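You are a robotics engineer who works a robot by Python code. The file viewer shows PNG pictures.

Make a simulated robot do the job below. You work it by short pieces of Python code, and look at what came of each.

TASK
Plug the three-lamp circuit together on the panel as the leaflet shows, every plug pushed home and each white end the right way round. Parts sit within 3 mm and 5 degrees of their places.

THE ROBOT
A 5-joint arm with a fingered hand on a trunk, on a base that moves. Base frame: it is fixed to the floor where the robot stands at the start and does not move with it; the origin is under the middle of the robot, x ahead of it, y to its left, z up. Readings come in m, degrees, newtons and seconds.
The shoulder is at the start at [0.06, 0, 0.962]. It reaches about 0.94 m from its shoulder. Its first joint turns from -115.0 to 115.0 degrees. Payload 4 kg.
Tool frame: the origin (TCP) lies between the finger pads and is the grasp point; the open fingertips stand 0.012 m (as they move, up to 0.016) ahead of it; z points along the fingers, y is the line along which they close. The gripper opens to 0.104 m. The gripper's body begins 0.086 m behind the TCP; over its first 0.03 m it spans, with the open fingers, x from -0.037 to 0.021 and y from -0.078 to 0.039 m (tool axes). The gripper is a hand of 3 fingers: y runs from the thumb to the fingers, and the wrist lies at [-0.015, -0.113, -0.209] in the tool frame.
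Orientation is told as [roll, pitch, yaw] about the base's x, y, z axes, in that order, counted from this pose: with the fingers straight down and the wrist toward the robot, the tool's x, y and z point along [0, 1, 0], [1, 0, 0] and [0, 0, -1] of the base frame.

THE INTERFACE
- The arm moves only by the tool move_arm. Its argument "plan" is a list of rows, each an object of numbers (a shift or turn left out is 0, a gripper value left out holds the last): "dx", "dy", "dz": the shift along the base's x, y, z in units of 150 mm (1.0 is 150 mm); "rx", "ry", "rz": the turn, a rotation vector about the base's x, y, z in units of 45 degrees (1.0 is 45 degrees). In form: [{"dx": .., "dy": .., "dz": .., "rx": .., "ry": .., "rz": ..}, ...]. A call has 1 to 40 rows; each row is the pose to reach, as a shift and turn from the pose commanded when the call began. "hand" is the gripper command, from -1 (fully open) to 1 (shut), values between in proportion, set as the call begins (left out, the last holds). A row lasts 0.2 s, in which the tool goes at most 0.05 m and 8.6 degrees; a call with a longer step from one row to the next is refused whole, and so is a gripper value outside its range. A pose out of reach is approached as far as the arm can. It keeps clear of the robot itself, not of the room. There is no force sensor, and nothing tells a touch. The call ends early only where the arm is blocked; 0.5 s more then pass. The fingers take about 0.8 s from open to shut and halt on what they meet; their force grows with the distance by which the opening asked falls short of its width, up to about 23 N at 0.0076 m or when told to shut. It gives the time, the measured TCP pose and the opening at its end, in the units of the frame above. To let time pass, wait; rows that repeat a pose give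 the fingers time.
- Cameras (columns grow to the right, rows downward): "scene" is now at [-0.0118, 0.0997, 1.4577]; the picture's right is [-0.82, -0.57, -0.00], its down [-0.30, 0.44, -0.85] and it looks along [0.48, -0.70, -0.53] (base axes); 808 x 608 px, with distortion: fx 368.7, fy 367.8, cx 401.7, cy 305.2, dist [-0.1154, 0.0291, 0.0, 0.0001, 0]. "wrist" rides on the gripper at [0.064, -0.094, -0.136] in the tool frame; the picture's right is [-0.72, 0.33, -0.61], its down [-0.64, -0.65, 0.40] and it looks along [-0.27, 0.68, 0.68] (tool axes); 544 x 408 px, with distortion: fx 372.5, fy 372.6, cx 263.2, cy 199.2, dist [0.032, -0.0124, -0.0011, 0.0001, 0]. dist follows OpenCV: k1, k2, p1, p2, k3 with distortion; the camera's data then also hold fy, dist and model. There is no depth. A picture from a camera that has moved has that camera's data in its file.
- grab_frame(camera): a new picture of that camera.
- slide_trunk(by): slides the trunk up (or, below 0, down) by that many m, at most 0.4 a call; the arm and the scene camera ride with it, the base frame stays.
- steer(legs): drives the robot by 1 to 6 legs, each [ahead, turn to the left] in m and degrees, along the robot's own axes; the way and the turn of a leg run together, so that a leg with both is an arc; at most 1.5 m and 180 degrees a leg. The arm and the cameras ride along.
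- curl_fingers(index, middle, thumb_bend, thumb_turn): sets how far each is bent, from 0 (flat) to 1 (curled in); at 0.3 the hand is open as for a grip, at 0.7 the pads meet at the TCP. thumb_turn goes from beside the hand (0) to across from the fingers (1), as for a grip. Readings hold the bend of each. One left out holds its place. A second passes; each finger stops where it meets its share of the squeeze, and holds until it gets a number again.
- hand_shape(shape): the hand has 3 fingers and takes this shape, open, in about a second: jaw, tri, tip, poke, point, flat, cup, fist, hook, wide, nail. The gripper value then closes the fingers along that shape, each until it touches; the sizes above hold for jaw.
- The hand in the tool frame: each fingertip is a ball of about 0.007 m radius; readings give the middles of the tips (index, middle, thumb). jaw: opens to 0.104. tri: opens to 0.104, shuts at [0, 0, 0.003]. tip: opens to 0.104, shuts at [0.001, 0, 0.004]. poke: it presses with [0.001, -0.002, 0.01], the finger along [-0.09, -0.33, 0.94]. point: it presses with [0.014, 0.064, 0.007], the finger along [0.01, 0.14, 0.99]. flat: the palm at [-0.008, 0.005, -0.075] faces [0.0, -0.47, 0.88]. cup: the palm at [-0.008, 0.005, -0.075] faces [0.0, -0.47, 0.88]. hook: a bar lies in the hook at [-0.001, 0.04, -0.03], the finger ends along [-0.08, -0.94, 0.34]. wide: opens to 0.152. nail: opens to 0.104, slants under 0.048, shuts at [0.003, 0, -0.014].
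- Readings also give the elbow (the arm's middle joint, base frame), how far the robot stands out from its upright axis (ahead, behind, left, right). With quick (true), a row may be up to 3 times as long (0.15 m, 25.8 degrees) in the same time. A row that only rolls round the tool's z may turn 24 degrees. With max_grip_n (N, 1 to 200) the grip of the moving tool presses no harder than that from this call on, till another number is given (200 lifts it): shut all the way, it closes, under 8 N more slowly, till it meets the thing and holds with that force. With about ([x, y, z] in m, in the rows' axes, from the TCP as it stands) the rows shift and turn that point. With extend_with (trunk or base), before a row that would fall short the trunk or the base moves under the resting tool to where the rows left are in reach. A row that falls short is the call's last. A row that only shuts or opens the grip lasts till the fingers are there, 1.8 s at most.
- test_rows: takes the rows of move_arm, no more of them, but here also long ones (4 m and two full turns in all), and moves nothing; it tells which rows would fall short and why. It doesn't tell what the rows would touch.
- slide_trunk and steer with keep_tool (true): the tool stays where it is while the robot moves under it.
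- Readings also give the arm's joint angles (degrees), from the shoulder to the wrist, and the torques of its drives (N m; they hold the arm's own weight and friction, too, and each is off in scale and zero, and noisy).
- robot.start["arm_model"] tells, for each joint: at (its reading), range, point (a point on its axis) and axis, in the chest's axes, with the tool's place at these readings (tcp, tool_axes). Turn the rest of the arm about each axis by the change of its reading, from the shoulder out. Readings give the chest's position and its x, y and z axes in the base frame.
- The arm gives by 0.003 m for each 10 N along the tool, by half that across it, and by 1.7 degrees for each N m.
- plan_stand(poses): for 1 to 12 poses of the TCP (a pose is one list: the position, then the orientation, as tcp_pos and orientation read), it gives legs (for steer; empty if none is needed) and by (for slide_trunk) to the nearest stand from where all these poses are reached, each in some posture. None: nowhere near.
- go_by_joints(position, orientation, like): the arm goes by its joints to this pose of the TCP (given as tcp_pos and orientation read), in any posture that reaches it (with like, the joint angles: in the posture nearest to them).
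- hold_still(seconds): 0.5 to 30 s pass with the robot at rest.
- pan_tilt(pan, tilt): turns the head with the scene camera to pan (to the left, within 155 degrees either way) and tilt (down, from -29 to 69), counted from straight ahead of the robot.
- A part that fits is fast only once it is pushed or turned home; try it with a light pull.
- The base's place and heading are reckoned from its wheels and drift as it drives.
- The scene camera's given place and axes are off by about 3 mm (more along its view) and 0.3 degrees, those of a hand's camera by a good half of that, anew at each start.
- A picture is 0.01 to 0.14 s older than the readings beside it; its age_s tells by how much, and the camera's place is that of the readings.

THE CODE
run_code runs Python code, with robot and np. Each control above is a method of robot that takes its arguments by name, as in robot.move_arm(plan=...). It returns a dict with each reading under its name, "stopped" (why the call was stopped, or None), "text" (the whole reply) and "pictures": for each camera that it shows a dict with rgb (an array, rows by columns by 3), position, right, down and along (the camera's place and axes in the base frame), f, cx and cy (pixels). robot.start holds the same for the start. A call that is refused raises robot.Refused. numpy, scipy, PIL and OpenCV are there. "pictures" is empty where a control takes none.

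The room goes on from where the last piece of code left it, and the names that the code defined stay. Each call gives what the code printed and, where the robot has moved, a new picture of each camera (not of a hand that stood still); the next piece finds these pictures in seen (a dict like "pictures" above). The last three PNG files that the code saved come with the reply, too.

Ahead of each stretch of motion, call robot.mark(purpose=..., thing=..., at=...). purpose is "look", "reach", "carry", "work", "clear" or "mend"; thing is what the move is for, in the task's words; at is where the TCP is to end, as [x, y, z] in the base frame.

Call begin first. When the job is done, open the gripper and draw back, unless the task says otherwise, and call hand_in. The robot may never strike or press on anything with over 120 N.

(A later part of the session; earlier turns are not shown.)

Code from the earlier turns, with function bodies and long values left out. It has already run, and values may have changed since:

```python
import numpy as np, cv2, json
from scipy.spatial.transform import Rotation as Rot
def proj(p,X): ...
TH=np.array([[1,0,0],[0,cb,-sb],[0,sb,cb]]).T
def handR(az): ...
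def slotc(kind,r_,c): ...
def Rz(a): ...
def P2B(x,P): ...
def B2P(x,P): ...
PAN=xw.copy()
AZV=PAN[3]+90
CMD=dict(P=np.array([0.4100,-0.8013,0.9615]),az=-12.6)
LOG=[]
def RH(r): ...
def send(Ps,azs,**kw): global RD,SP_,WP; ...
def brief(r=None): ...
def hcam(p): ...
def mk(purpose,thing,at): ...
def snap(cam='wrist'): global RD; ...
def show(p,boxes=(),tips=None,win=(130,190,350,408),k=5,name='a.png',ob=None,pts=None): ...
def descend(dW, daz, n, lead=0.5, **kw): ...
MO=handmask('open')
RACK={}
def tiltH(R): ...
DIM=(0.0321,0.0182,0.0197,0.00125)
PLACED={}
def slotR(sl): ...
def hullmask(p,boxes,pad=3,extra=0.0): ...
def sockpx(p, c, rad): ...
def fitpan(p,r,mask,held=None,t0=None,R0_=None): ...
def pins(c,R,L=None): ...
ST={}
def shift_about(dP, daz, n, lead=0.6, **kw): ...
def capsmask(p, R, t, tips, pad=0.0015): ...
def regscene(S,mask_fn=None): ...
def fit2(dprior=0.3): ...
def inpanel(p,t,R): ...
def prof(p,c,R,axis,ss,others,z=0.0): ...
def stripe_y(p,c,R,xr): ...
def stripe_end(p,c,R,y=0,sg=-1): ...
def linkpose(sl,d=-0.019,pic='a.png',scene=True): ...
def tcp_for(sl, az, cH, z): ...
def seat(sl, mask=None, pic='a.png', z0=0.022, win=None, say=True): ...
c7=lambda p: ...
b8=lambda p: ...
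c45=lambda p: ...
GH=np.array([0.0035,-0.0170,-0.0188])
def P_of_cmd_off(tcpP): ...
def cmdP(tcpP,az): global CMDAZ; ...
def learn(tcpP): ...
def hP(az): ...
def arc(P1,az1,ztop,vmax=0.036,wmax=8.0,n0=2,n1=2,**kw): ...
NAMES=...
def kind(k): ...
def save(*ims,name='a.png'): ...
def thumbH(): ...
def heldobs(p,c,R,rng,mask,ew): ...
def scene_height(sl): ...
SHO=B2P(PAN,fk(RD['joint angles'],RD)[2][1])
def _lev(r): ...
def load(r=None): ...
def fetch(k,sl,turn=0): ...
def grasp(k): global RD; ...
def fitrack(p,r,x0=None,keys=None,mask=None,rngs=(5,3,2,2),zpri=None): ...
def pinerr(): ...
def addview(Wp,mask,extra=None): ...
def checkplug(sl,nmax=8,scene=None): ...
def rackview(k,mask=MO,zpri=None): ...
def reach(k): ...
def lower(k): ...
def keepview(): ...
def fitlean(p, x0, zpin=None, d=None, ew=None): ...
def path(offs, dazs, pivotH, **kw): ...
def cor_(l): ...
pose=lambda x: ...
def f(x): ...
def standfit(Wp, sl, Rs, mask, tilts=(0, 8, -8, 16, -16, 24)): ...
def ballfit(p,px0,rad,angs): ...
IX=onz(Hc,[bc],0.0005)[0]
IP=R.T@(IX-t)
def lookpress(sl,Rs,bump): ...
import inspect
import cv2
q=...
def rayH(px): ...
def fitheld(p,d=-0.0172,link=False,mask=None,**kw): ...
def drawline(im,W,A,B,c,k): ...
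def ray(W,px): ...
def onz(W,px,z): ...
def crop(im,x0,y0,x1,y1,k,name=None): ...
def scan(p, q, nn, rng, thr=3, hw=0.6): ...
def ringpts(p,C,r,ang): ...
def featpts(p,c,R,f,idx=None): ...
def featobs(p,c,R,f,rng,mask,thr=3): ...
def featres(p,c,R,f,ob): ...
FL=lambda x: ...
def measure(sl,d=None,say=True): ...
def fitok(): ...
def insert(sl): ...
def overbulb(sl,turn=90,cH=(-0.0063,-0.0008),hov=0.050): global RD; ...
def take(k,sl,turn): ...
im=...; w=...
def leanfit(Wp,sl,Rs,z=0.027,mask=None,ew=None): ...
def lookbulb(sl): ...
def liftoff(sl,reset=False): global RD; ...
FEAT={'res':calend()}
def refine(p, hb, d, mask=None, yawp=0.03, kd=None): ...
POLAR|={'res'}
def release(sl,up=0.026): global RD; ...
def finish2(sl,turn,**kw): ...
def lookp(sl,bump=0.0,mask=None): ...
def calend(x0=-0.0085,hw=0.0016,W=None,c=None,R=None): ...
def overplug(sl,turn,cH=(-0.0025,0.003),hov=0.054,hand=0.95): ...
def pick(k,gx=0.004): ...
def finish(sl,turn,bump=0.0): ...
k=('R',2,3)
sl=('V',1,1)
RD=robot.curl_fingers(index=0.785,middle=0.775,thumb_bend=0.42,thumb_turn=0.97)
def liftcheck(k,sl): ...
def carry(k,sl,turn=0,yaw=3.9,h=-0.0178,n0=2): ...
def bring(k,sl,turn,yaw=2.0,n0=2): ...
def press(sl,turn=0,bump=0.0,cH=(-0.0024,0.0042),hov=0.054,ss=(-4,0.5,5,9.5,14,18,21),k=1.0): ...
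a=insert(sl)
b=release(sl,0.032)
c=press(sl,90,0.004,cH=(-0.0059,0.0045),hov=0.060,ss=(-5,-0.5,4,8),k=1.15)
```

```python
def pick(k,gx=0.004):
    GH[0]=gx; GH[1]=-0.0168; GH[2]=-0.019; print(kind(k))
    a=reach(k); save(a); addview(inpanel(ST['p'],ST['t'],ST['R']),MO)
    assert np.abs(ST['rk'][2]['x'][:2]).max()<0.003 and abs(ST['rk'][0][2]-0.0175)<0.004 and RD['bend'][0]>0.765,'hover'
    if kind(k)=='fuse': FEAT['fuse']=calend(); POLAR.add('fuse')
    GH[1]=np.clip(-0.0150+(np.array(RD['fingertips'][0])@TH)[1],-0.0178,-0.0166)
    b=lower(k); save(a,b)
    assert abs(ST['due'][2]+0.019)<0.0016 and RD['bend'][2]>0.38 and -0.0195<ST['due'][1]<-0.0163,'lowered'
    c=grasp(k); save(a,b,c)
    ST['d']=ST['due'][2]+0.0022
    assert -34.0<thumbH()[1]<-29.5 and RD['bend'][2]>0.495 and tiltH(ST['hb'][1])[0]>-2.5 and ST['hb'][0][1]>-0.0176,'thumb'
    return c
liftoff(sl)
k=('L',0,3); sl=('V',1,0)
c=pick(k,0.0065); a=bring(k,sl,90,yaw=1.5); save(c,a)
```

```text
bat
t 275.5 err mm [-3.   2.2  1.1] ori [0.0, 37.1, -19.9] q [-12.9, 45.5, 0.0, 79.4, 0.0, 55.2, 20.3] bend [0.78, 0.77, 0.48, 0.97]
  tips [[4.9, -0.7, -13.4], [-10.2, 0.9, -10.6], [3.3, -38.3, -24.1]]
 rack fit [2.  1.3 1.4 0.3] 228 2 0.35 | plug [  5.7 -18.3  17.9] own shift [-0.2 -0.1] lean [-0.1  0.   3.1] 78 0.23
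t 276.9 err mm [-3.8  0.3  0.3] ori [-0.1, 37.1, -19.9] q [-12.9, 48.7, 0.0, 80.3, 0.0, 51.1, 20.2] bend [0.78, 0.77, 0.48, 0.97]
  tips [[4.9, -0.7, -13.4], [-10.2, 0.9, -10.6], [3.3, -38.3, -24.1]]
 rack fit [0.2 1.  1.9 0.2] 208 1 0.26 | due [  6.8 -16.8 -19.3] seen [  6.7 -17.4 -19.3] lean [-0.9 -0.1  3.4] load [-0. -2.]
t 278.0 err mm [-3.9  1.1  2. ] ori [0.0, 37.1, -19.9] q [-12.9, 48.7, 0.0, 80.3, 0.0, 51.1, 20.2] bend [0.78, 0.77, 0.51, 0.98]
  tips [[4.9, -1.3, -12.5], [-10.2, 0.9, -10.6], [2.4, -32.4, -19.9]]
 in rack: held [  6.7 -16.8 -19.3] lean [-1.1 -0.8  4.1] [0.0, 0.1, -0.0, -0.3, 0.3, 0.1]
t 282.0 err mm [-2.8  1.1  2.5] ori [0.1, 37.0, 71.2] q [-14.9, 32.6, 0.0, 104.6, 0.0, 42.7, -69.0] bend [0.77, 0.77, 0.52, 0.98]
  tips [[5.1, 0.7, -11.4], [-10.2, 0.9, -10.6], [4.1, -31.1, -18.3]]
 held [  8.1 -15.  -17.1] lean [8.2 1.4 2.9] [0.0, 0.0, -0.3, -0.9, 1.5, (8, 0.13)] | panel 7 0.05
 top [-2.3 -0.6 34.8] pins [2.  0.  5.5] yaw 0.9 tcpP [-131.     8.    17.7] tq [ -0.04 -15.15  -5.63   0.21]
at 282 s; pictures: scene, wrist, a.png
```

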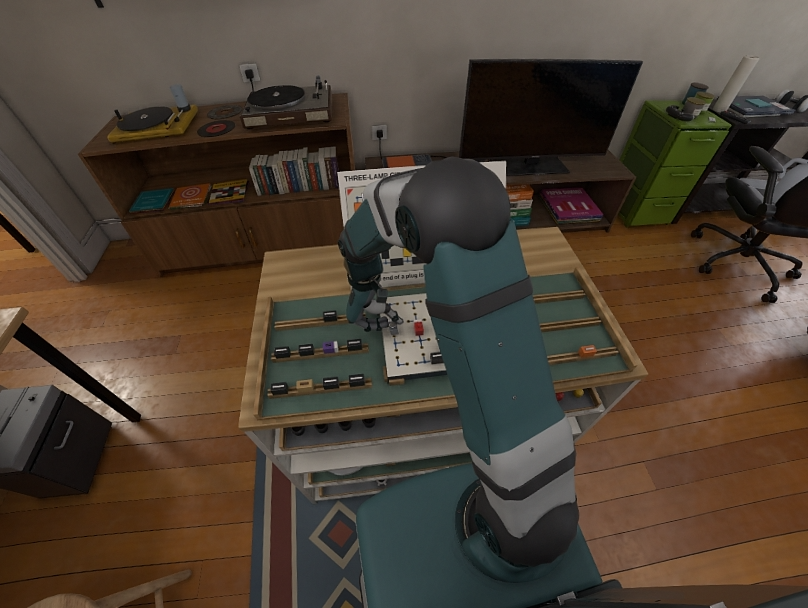

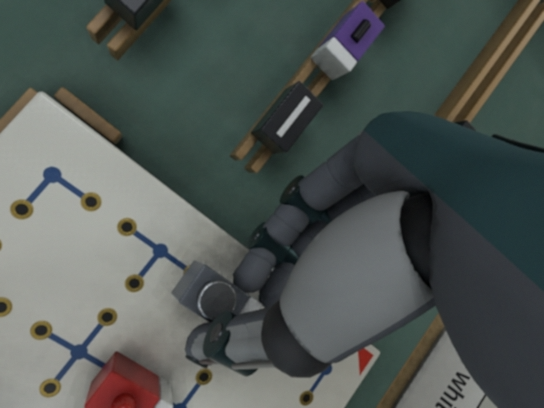

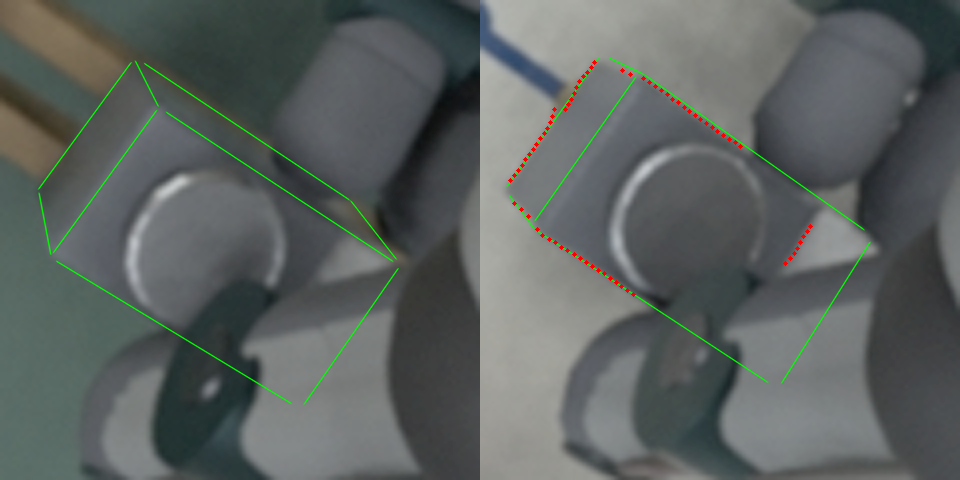

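```python
a=insert(sl); save(a)
assert np.hypot(*pinerr()[:2])<0.0009 and np.hypot(*ST['top'][:2])<0.0028, 'pins'
b=release(sl,0.028); save(a,b)
assert np.abs(ST['stand'][0]-slotc(*sl))[:2].max()<0.003 and ST['sres']<.5, 'stand'
c=press(sl,90,0.002,cH=(-0.003,0.0042),hov=0.056); save(a,b,c)
```

```text
held [  6.1 -16.  -17.7] lean [ 2.8 -4.5  2.6] [-0.1, 0.1, -0.0, 0.5, 0.1, (8, 0.38)] | panel 6 0.04
 top [-1.8  1.9 27. ] pins [-0.4 -0.4 -2.6] yaw 0.1 tcpP [-131.5    8.7    9.3] tq [  0.71 -14.41  -4.29   0.31]
 load [1. 1.]
 stands: top [-0.4  0.6 27. ] lean,play [-0.8  1.1 -0.   0.1] res 0.13 91 tcpP [-133.     7.8   36.4]
t 287.7 err mm [-2.3  5.   9.3] ori [-0.8, 36.8, 72.5] q [-13.7, 29.1, 0.0, 108.4, 0.0, 41.8, -71.9] bend [0.73, 0.72, 0.69, 1.0]
  tips [[5.0, -0.5, -0.8], [-11.1, 1.3, 1.7], [-0.4, -10.5, -3.9]]
 lean,play [-0.5 -0.3  0.  -0.1] top [-0.2 -0.2 20.1] tips [[-1.5, -8.4, 30.0], [-3.3, 7.7, 27.6], [8.5, -3.1, 33.1]] tcpP [-116.    -3.4   29.2] tq [ 1.78 -5.05  0.7   0.55] [ 4. 17.]
at 288 s; pictures: scene, wrist, a.png
```

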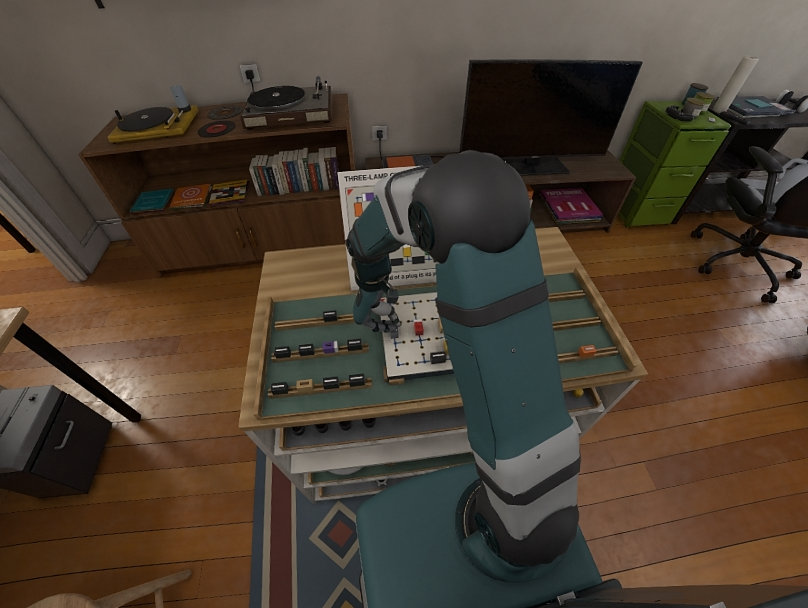

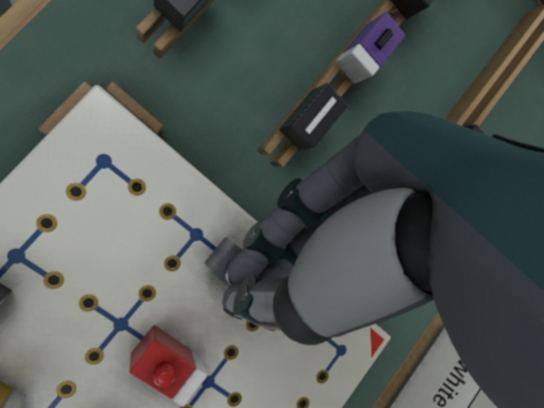

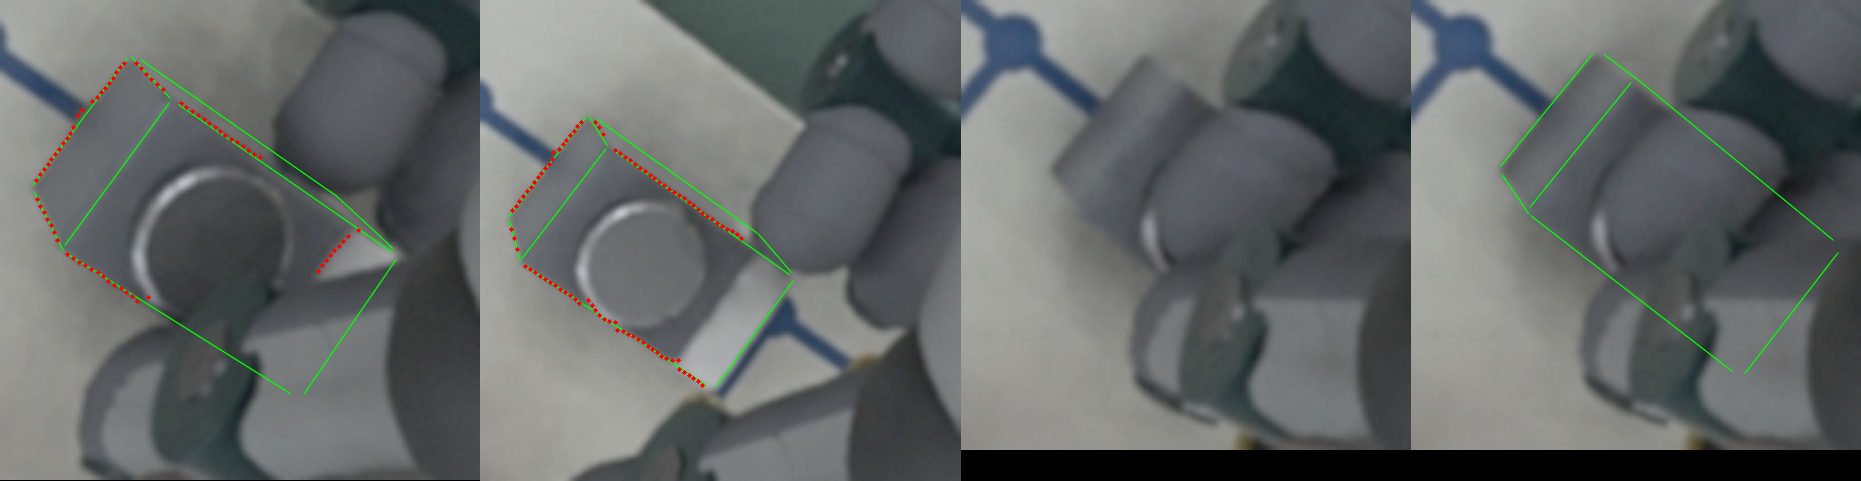

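```python
print(type(IX),type(IP)); print(IX if np.size(IX)<60 else np.shape(IX)); print(IP if np.size(IP)<60 else np.shape(IP))
print({s:checkplug(s) for s in [('V',1,3),('V',0,3),('V',1,2),('V',1,1)]})
Sx=seen['scene']; print(Sx['position'],B2P(PAN,np.array(Sx['position'])))
```

```text
<class 'numpy.ndarray'> <class 'numpy.ndarray'>
[ 0.0053 -0.0031  0.0005]
[ 0.103  -0.0628  0.054 ]
{('V', 1, 3): {'gap': np.float64(-0.2), 'sd': np.float64(0.3), 'xy': [0.0, -0.0], 'turn': [-0.5, -0.3, 0.1], 'views': 5}, ('V', 0, 3): {'gap': np.float64(-2.9), 'sd': np.float64(3.11), 'xy': [0.1, 0.2], 'turn': [-0.1, -0.7, 0.0], 'views': 1}, ('V', 1, 2): {'gap': np.float64(0.2), 'sd': np.float64(0.43), 'xy': [-0.0, -0.3], 'turn': [0.0, 0.3, 0.2], 'views': 4}, ('V', 1, 1): {'gap': np.float64(0.3), 'sd': np.float64(0.77), 'xy': [-0.3, -0.2], 'turn': [-1.6, -1.5, -0.0], 'views': 2}}
[ 0.1453 -0.2932  1.5118] [-0.1631 -0.4891  0.6873]
at 288 s; pictures: none, as the robot has not moved
```

```python
Wl=liftoff(sl); brief()
```

```text
t 289.8 err mm [-2.8  2.5  1.5] ori [-0.3, 37.0, 72.8] q [-13.4, 26.1, 0.0, 107.9, 0.0, 45.7, -72.3] bend [0.77, 0.77, 0.49, 0.98]
  tips [[4.9, -1.4, -9.8], [-9.8, 1.8, -11.9], [4.7, -37.7, -24.8]]
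at 290 s; pictures: scene, wrist
```

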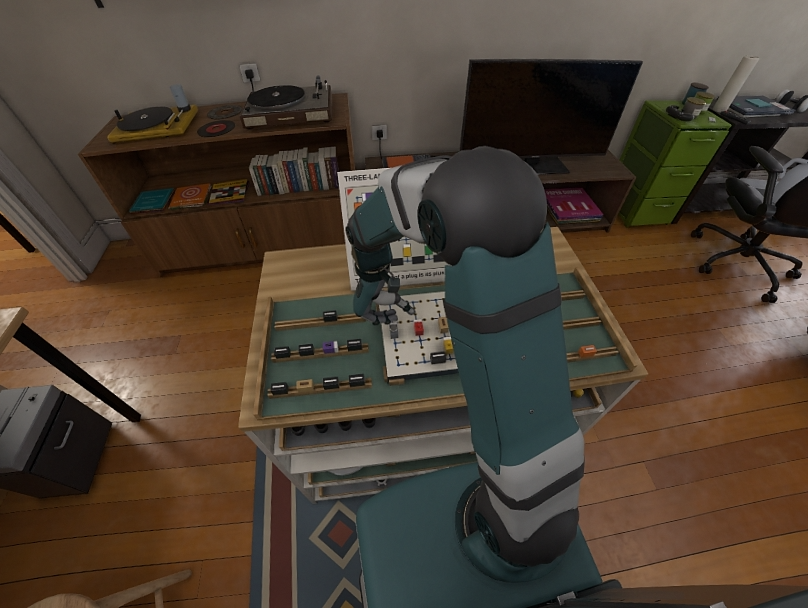

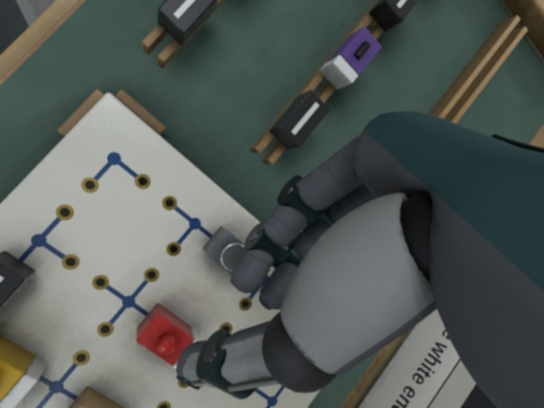

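```python
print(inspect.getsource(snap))
r=robot.grab_frame(camera='scene'); Sx=r['pictures']['scene']; RD2=r
w=robot.grab_frame(camera='wrist'); Wx=w['pictures']['wrist']; print(w['bend'],(np.array(w['fingertips'])@TH*1000).round(1))
RHw=RH(w); P0=np.array(w['tcp_pos']); toB=lambda X:np.atleast_2d(X)@RHw.T+P0
tipsB=toB(np.array(w['fingertips'])@TH)
q=proj(Sx,P0)[0].astype(int); x0,y0=q[0]-50,q[1]-45; kk=13
im=crop(Sx['rgb'],x0,y0,x0+80,y0+65,kk); im=(255*(im/255.)**.6).astype(np.uint8); im0=im.copy()
def dl(im,W,X,c,x0,y0,kk): cv2.polylines(im,[((proj(W,X)-[x0,y0]+.5)*kk).astype(np.int32)],False,c,1,cv2.LINE_AA)
for h in range(0,81,10): dl(im,Sx,toB(np.linspace([.008,h*1e-3,0],[.008,h*1e-3,-.06],5)),(255,255,0) if h%50==0 else (0,255,0),x0,y0,kk)
for d in range(0,61,10): dl(im,Sx,toB(np.linspace([.008,0,-d*1e-3],[.008,.08,-d*1e-3],5)),(0,255,0),x0,y0,kk)
for qq in proj(Sx,tipsB): cv2.circle(im,tuple(((qq-[x0,y0]+.5)*kk).astype(int).tolist()),int(kk*3),(255,0,0),1)
save(im0,im)
```

```text
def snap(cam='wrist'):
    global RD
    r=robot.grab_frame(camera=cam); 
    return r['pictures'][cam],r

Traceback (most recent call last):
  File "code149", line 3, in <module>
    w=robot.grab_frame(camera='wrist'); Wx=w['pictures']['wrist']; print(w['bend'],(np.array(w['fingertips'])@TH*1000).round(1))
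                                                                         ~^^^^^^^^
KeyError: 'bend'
at 290 s; pictures: none, as the robot has not moved
```

```python
w=RD
RHw=RH(w); P0=np.array(w['tcp_pos']); toB=lambda X:np.atleast_2d(X)@RHw.T+P0
tipsB=toB(np.array(w['fingertips'])@TH)
q=proj(Sx,P0)[0].astype(int); x0,y0=q[0]-48,q[1]-45; kk=12
im=crop(Sx['rgb'],x0,y0,x0+78,y0+65,kk); im=(255*(im/255.)**.6).astype(np.uint8); im0=im.copy()
def dl(im,W,X,c,x0,y0,kk): cv2.polylines(im,[((proj(W,X)-[x0,y0]+.5)*kk).astype(np.int32)],False,c,1,cv2.LINE_AA)
for h in range(0,81,10): dl(im,Sx,toB(np.linspace([.008,h*1e-3,0],[.008,h*1e-3,-.06],5)),(255,255,0) if h%50==0 else (0,255,0),x0,y0,kk)
for d in range(0,61,10): dl(im,Sx,toB(np.linspace([.008,0,-d*1e-3],[.008,.08,-d*1e-3],5)),(0,255,0),x0,y0,kk)
for qq in proj(Sx,tipsB): cv2.circle(im,tuple(((qq-[x0,y0]+.5)*kk).astype(int).tolist()),int(kk*3),(255,0,0),1)
save(im0,im)
```

```text
at 290 s; pictures: a.png
```

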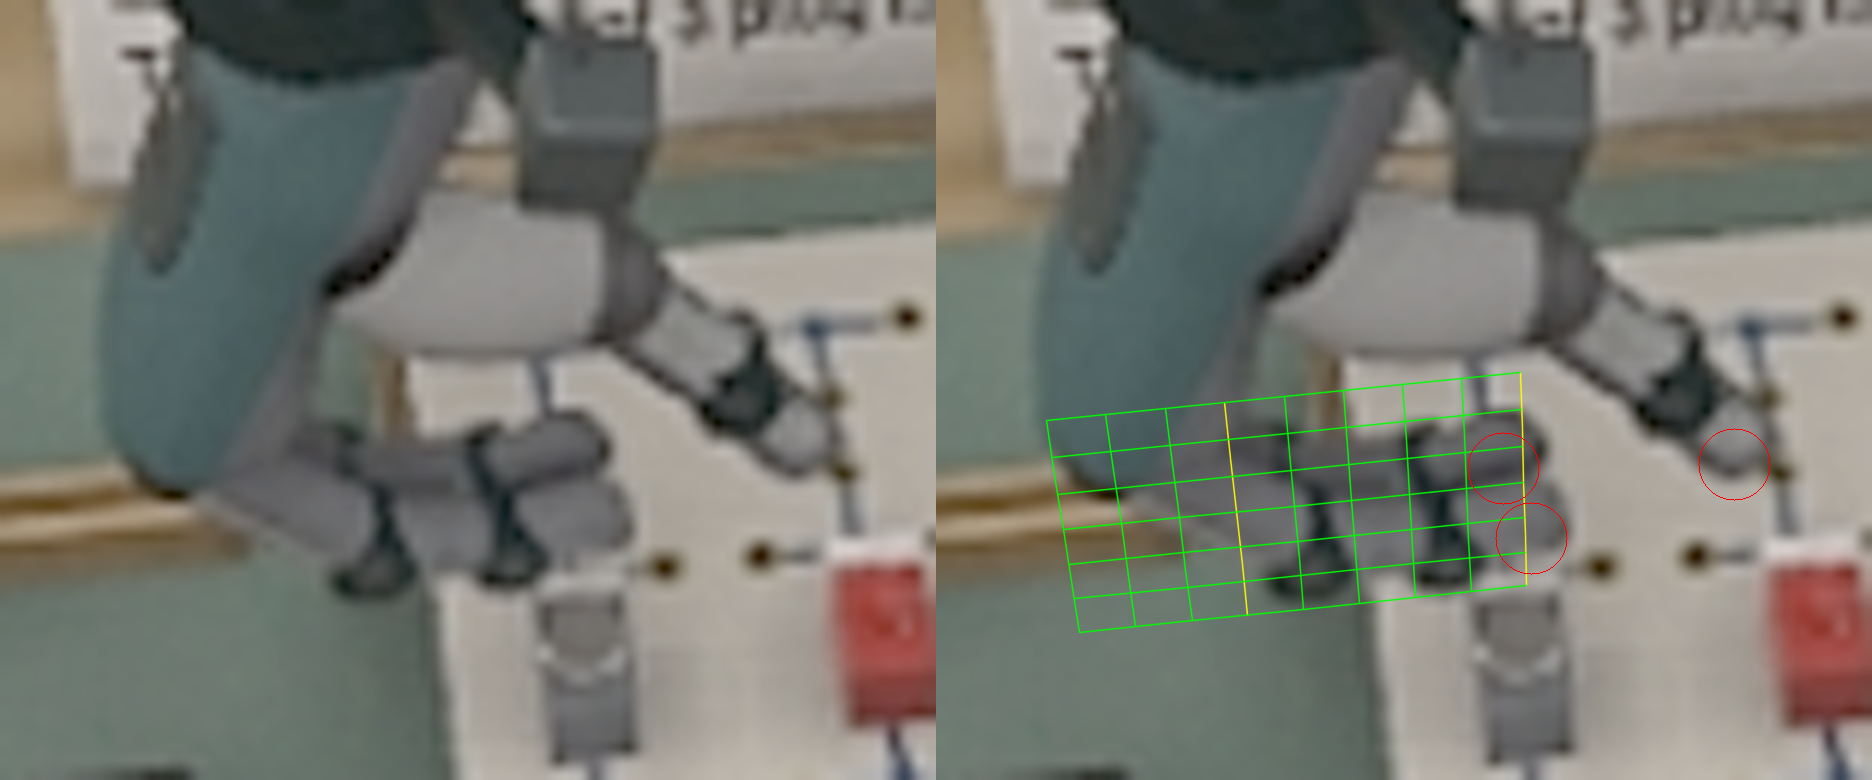

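```python
CMD['tv']=np.zeros(3); RVec=lambda v:Rot.from_rotvec(np.radians(v))
def rows_to(Ps,azs,tvs=None):
    out=[]; tvs=[CMD['tv']]*len(Ps) if tvs is None else tvs
    for P,a,tv in zip(Ps,azs,tvs):
        d=(np.array(P)-CMD['P'])/0.15; da=a-CMD['az']
        rv=np.array([0,0,da]) if not(np.any(tv) or np.any(CMD['tv'])) else np.degrees((RVec(tv)*RVec([0,0,da])*RVec(CMD['tv']).inv()).as_rotvec())
        out.append(dict(dx=float(d[0]),dy=float(d[1]),dz=float(d[2]),rx=float(rv[0]/45),ry=float(rv[1]/45),rz=float(rv[2]/45)))
    return out
def send(Ps,azs,tv=None,ramp=None,test=False,**kw):
    global RD,WP,SP_
    n=len(Ps); tvs=None
    if tv is not None:
        a,b=ramp; a%=n+1; b%=n+1; w=np.clip((np.arange(1,n+1)-a)/(b-a),0,1); tvs=[CMD['tv']+(np.array(tv)-CMD['tv'])*u for u in w]
    rows=rows_to(Ps,azs,tvs)
    if test:
        txt=robot.test_rows(plan=rows)['text']; print(' test:',txt[:300]); assert 'short' not in txt.lower() or 'no row' in txt.lower() or 'none' in txt.lower(),'rows'
    r=robot.move_arm(plan=rows,**kw)
    CMD['P']=np.array(Ps[-1],float); CMD['az']=float(azs[-1]); RD=r
    if tv is not None: CMD['tv']=np.array(tv,float)
    WP=r['pictures'].get('wrist'); SP_=r['pictures'].get('scene')
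    LOG.append((CMD['P'].copy(),CMD['az'],{k:v for k,v in r.items() if k not in('pictures','text')}))
    if r['stopped']: print('STOPPED',r['stopped'])
    assert not r['stopped']
    return r
def tiltvec(g,az,deg):
    wr=g+hP(az)@[-0.015,0.0355,-0.235]; rad=(wr-SHO)*[1,1,0]; rad/=np.linalg.norm(rad); ax=np.cross(rad,[0,0,1])*np.sign(rad@hP(az)[:,1])
    return ax*deg      # panel axes
def carry(k,sl,turn=0,yaw=3.9,h=-0.0178,n0=2,tilt=0):
    az=AZV+turn-yaw; cH=np.array([ST['hb'][0][0]+0.0005,h,ST['d']+DIM[2]+0.010])
    if n0<2: pn=pins(*ST['hb'][:2]).mean(0); cH[:2]=pn[:2]; az=AZV+turn-tiltH(ST['hb'][1])[2]
    g=slotc(*sl)+[0,0,0.0055]-hP(az)@cH; kw={}
    if tilt:
        tv=tiltvec(g,az,tilt); g=slotc(*sl)+[0,0,0.0055]-RVec(tv).apply(hP(az)@cH); kw=dict(tv=Rz(PAN[3])@tv,ramp=(-6,-2),test=True)
    mk('carry',NAMES[kind(k)]+' to its place on the panel',P2B(PAN,g-[0,0,0.009]))
    arc(cmdP(g,az),az,cmdP(np.r_[g[:2],0.054],az)[2],n0=n0,**kw); brief()
    ST['was']=(k,RACK.pop(k)); ST['kind']=kind(k)
def bring(k,sl,turn,yaw=2.0,n0=2,tilt=0):
    carry(k,sl,turn,yaw=yaw,n0=n0,tilt=tilt); a=measure(sl); learn(ST['tcpP']); keepview(); return a
def insert(sl):
    assert fitok(),'fit'
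    e=pinerr(); nm=NAMES[ST['kind']]
    if np.hypot(*e[:2])>0.0028 or abs(ST['yaw'])>4.5 or e[2]<0.0012:
        shift_about([-e[0],-e[1],0.0028-e[2]],-ST['yaw'],2,lead=1); save(measure(sl)); e=pinerr()
        assert fitok() and np.hypot(*e[:2])<0.0025 and abs(ST['yaw'])<3,'fit after the correction'
    lean=(ST['top']-ST['e'].mean(0))*[1,1,0]; daz=-ST['yaw']
    v=handR(CMD['az'])@ST['hb'][0]; base=CMD['P']+v-Rz(daz)@v; M=Rz(PAN[3]); lat=-e*[1,1,0]
    mk('work',nm+' into its sockets',P2B(PAN,ST['tcpP']+lat+[0,0,-0.0042-e[2]]))
    Ps=[base+M@(lat-lean*s_+[0,0,z-e[2]]) for z,s_ in (((e[2]+0.001)/2+0.0005,0),(0.0005,0),(-0.0022,0),(-0.0042,0.55))]
    send(Ps,[CMD['az']+daz]*4)
    measure(sl,say=False)
    im=measure(sl,d=ST['d']+ST['top'][2]-0.027); print(' load',load().round(0))
    return im
exec(inspect.getsource(release).replace("descend(RH(RD)@","descend(handR(CMD['az'])@"))
exec(inspect.getsource(press).replace("hand=0.95); brief()","hand=0.95,**(dict(tv=np.zeros(3),ramp=(0,3)) if np.any(CMD['tv']) else {})); brief()"))
print(robot.test_rows(plan=[dict(dz=0.05)])['text'])
k=('L',1,3); sl=('H',3,0)
c=pick(k,0.0035); save(c)
```

```text
every row is in reach
fingertips at the last pose, as now bent (base frame): [[0.59, -0.481, 0.898], [0.606, -0.482, 0.899], [0.581, -0.515, 0.912]]
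link
t 293.5 err mm [-3.3  1.5  2.2] ori [0.0, 37.2, -20.1] q [-16.4, 33.7, 0.0, 101.0, 0.0, 45.5, 23.9] bend [0.78, 0.77, 0.5, 0.98]
  tips [[5.2, -1.3, -13.7], [-9.8, 1.8, -11.9], [4.7, -37.7, -24.8]]
 rack fit [ 0.7  0.8  1.7 -0. ] 419 1 0.34 | plug [  1.8 -18.6  18.6] own shift [-0.2  0. ] lean [-0.2  0.   3.1] 85 0.18
t 295.0 err mm [-3.4  1.7 -0.2] ori [0.0, 37.2, -20.1] q [-16.3, 37.6, 0.0, 102.0, 0.0, 40.6, 23.7] bend [0.78, 0.77, 0.55, 0.97]
  tips [[5.2, -1.3, -13.7], [-9.8, 1.8, -11.9], [5.0, -35.6, -22.4]]
 rack fit [1.3 0.8 3.  0.1] 295 0 0.3 | due [  3.9 -16.4 -20.2] seen [  3.6 -17.7 -20.2] lean [-1.6 -0.7  4.1] load [ 1. -2.]
t 296.3 err mm [-4.   0.6  2.4] ori [0.0, 37.2, -20.1] q [-16.3, 37.6, 0.0, 101.9, 0.0, 40.7, 23.7] bend [0.78, 0.77, 0.54, 0.98]
  tips [[5.2, -1.3, -13.7], [-9.8, 1.8, -11.9], [3.2, -32.9, -20.4]]
 in rack: held [  3.3 -17.4 -20.2] lean [-1.2 -0.7  6. ] [0.1, 0.0, -0.1, -1.1, -0.3]
at 296 s; pictures: scene, wrist, a.png
```

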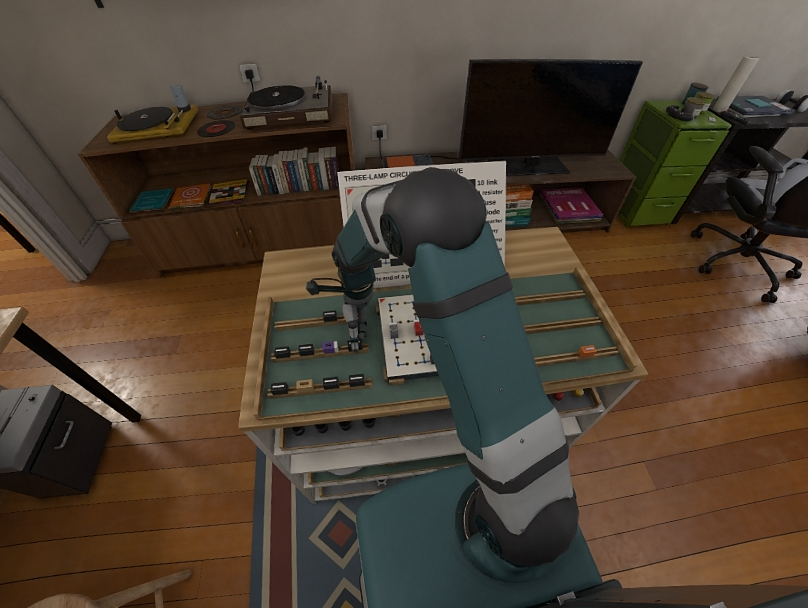

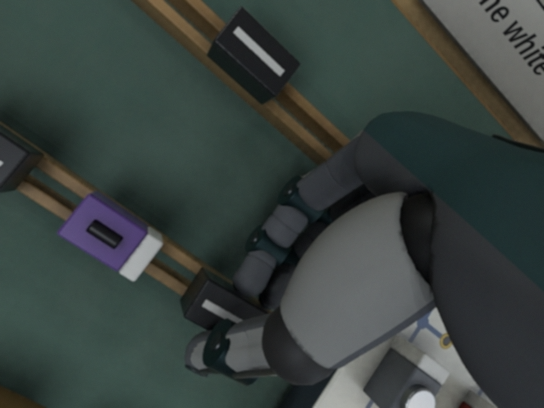

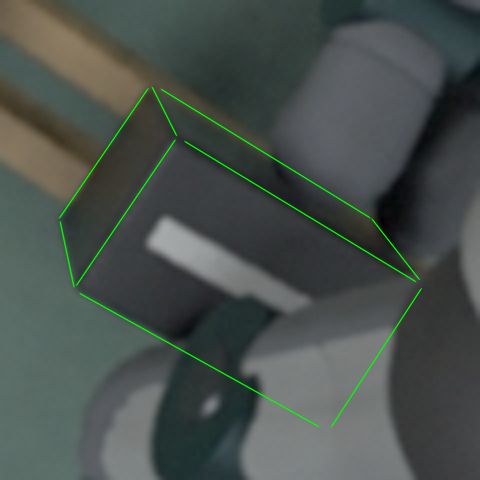

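```python
c=liftcheck(k,sl); a=bring(k,sl,0,n0=1,tilt=4); save(c,a)
```

```text
lifted: held [  4. -15. -18.] lean [7.  1.5 5.8] {0: 0.1, 5: 0.0, 6: -0.1, 2: -0.0, 7: 0.5} thumb [  3.2 -30.2 -18.7]
 test: every row is in reach
fingertips at the last pose, as now bent (base frame): [[0.524, -0.488, 0.853], [0.521, -0.503, 0.852], [0.495, -0.478, 0.858]]
t 299.8 err mm [-1.6  1.1  0.8] ori [1.1, 33.2, -22.1] q [-3.5, 20.7, 0.0, 125.1, 0.0, 30.2, 13.5] bend [0.77, 0.77, 0.55, 0.98]
  tips [[4.6, -0.6, -12.1], [-9.6, 0.8, -10.7], [3.2, -32.6, -19.3]]
 held [  4.1 -15.1 -18. ] lean [8.4 0.7 2.7] [0.1, 0.0, -0.0, -1.2, 0.2] | panel 11 0.08
 top [-1.6  2.4 33.8] pins [-2.   0.2  4.1] yaw -3.2 tcpP [-81.7 -67.2  16.8] tq [  0.51 -13.02  -5.29   0.1 ]
at 300 s; pictures: scene, wrist, a.png
```

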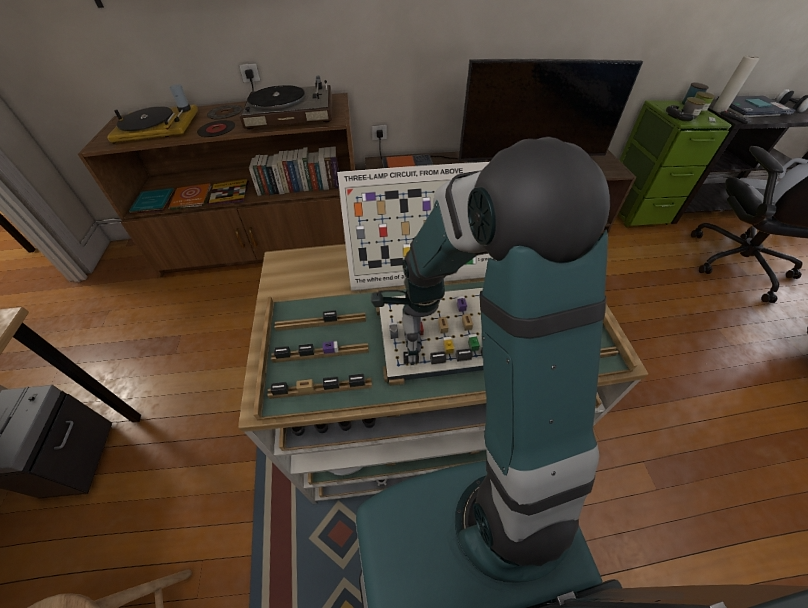

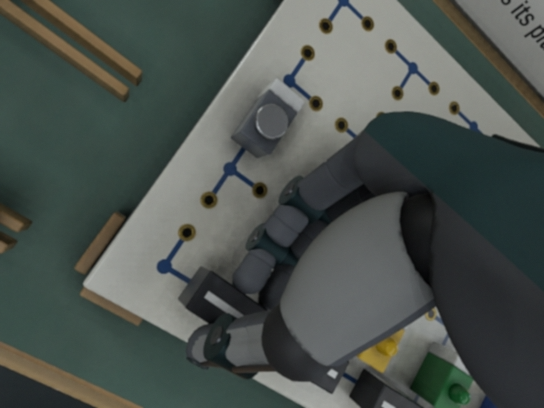

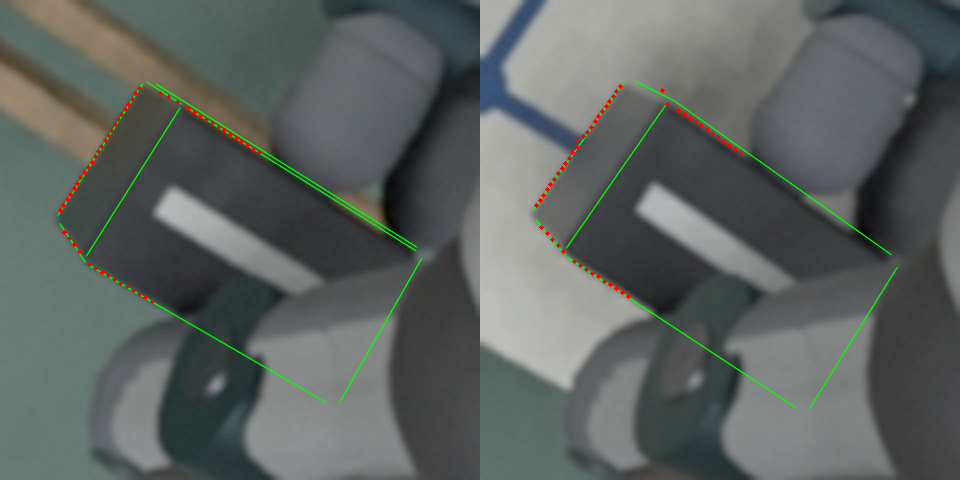

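```python
ST['d']=-0.017; measure(sl)
finish(sl,0,0.0)
```

```text
held [  3.8 -15.3 -17. ] lean [8.4 0.5 2.7] [0.2, 0.0, -0.1, -0.9, 1.7] | panel 11 0.09
 top [-1.4  2.3 32.8] pins [-1.8 -0.   3.2] yaw -3.1 tcpP [-81.7 -67.2  16.8] tq [  0.51 -13.02  -5.29   0.1 ]
 held [  2.9 -16.9 -17.7] lean [ 1.9 -1.6  3.3] [0.0, -0.0, -0.0, 0.4, -0.2] | panel 9 0.14
 top [ 1.6 -1.2 27. ] pins [ 0.4 -0.  -2.6] yaw 0.6 tcpP [-80.3 -68.7  10.5] tq [  0.62 -11.17  -3.59   0.33]
 load [ 2. -1.]
 stands: top [ 1.7 -2.5 26.9] lean,play [ 4.2  2.7  0.4 -0.5] res 0.18 102 tcpP [-79.7 -66.8  36.6]
t 305.9 err mm [-2.1  0.5 10. ] ori [0.1, 36.5, -17.2] q [-5.3, 19.6, 0.0, 124.8, 0.0, 35.2, 9.8] bend [0.72, 0.72, 0.69, 1.0]
  tips [[4.9, -0.1, 1.5], [-10.9, 1.0, 0.1], [0.2, -9.8, -3.3]]
 lean,play [-0.6 -0.6 -0.2  0.1] top [-0.5  0.4 20.3] tips [[-7.5, -0.6, 26.3], [8.3, 0.5, 27.7], [-2.9, -10.3, 31.1]] tcpP [-88.1 -86.   27.8] tq [-0.28 -1.62  1.38 -0.38] [ 2. 23.]
at 306 s; pictures: scene, wrist, a.png
```

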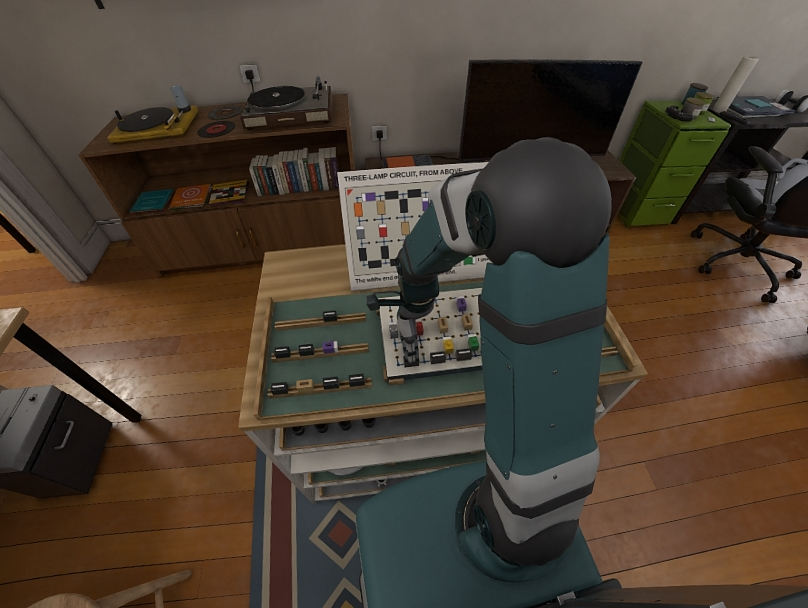

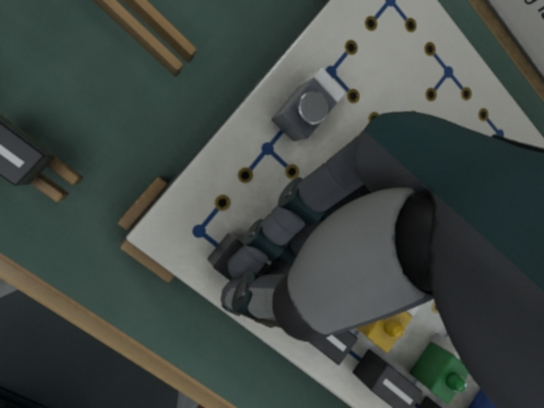

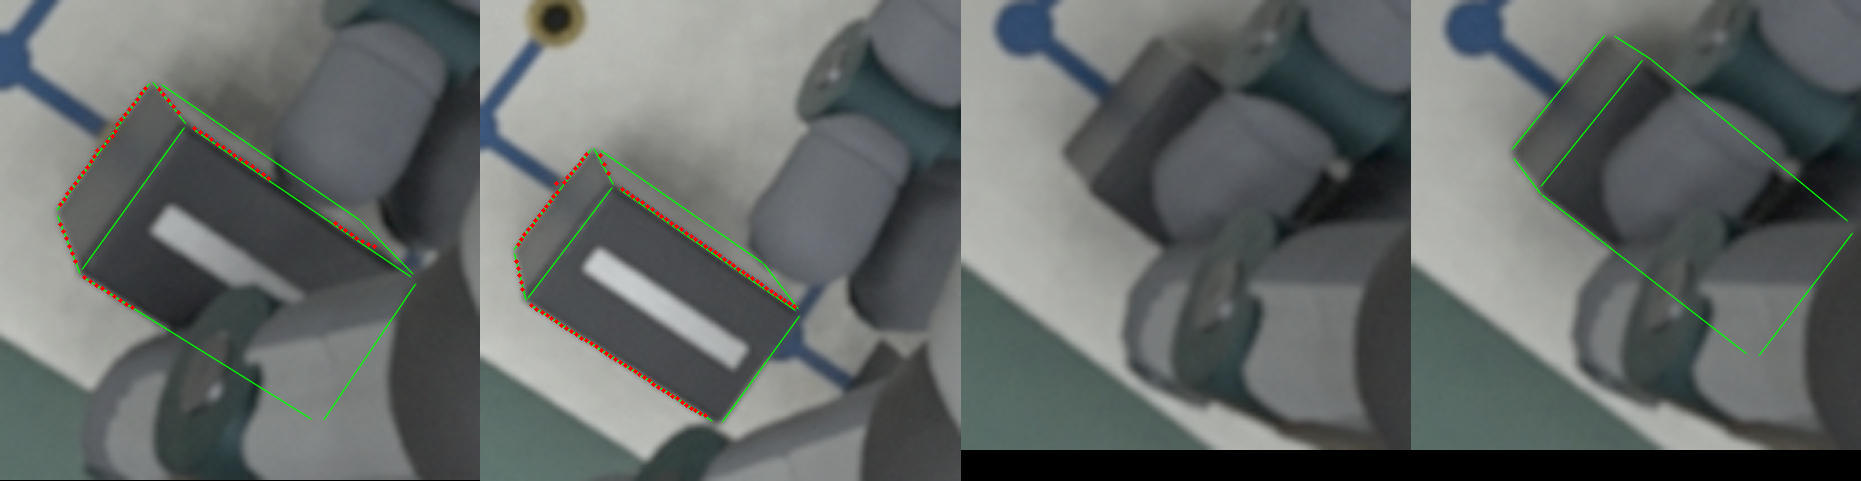

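```python
def fetch(k,sl,turn,gx=0.0035,tilt=0):
    c=pick(k,gx); moved=ST['hb'][0][1]-ST['seen'][0][1]
    if moved<0.0005: c=liftcheck(k,sl); a=bring(k,sl,turn,n0=1,tilt=tilt)
    else: a=bring(k,sl,turn,yaw=2.5,tilt=tilt)
    save(c,a)
    assert thumbH()[1]<-29.3,'held'
def homeok(bump=0.0): return ST['tp'][:2,2].mean()<0.0278+bump and ST['F'][1]>14 and abs(ST['lean'][0])<2
assert homeok()
liftoff(sl)
k=('L',2,3); sl=('V',2,1)
fetch(k,sl,90); finish(sl,90); print(homeok())
```

```text
link
t 310.0 err mm [-5.4  1.1  2.3] ori [-0.1, 37.0, -20.0] q [-20.7, 23.2, 0.0, 119.7, 0.0, 37.3, 28.0] bend [0.78, 0.77, 0.5, 0.98]
  tips [[4.8, -3.1, -14.7], [-10.4, 0.9, -10.8], [5.1, -38.3, -24.8]]
 rack fit [1.1 0.5 0.4 0.1] 473 1 0.26 | plug [  4.3 -16.9  16.4] own shift [-0.2  0.1] lean [ 0.  -0.1  3.2] 84 0.18
t 311.4 err mm [-3.9  0.8  2.3] ori [-0.1, 37.0, -20.0] q [-20.8, 28.1, 0.0, 119.5, 0.0, 32.5, 28.1] bend [0.78, 0.77, 0.55, 0.97]
  tips [[4.8, -3.1, -14.7], [-10.4, 0.9, -10.8], [4.7, -35.2, -22.7]]
 rack fit [0.3 1.  0.3 0.1] 342 1 0.26 | due [  2.5 -18.7 -19. ] seen [  2.4 -18.5 -19. ] lean [-0.3 -0.7  3.8] load [-0. -3.]
t 312.7 err mm [-3.5  0.4  2.7] ori [-0.1, 37.0, -20.0] q [-20.8, 28.1, 0.0, 119.4, 0.0, 32.6, 28.1] bend [0.79, 0.77, 0.55, 0.98]
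  tips [[4.8, -2.1, -14.8], [-9.7, 1.0, -9.6], [2.8, -33.1, -20.3]]
 in rack: held [  2.2 -17.3 -19. ] lean [ 0.7 -0.5  3.6] [0.0, -0.0, -0.0, 0.4, 0.1]
t 316.7 err mm [-1.1 -0.1  1.8] ori [0.0, 36.9, 70.2] q [-10.0, 23.7, 0.0, 120.4, 0.0, 35.9, -72.9] bend [0.78, 0.77, 0.55, 0.98]
  tips [[5.4, -1.9, -12.6], [-10.5, 0.8, -11.2], [4.3, -30.1, -18.3]]
 held [  3.2 -15.7 -16.8] lean [ 6.7 -0.8  3.6] [0.2, -0.0, -0.1, -0.3, 1.2] | panel 4 0.04
 top [-0.9  0.6 34.4] pins [2.5 0.1 4.9] yaw 0.9 tcpP [-73.5 -52.4  17.6] tq [  0.45 -13.43  -5.21   0.29]
 held [  3.4 -15.9 -16.8] lean [9.3 0.7 2.5] [0.1, 0.0, -0.1, -1.3, 1.6] | panel 4 0.03
 top [-3.4 -0.6 33.7] pins [ 1.4 -0.5  4.4] yaw -0.8 tcpP [-76.1 -53.3  16.9] tq [ -0.19 -12.21  -5.53   0.25]
 held [  2.6 -17.  -18.8] lean [ 4.8 -0.4  3. ] [-0.1, 0.0, -0.1, 0.1, 0.4] | panel 1 0.0
 top [-4.6 -0.1 27. ] pins [-2.1 -0.4 -2.6] yaw -0.4 tcpP [-78.4 -53.5   8.2] tq [  0.45 -11.15  -4.23   0.15]
 load [0. 2.]
Traceback (most recent call last):
  File "code155", line 11, in <module>
    fetch(k,sl,90); finish(sl,90); print(homeok())
                    ~~~~~~^^^^^^^
  File "code137", line 3, in finish
    assert np.hypot(*pinerr()[:2])<0.0009 and np.hypot(*ST['top'][:2])<0.0028, 'pins'
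           ^^^^^^^^^^^^^^^^^^^^^^^^^^^^^^^^^^^^^^^^^^^^^^^^^^^^^^^^^^^^^^^^^^
AssertionError: pins
at 319 s; pictures: scene, wrist, a.png
```

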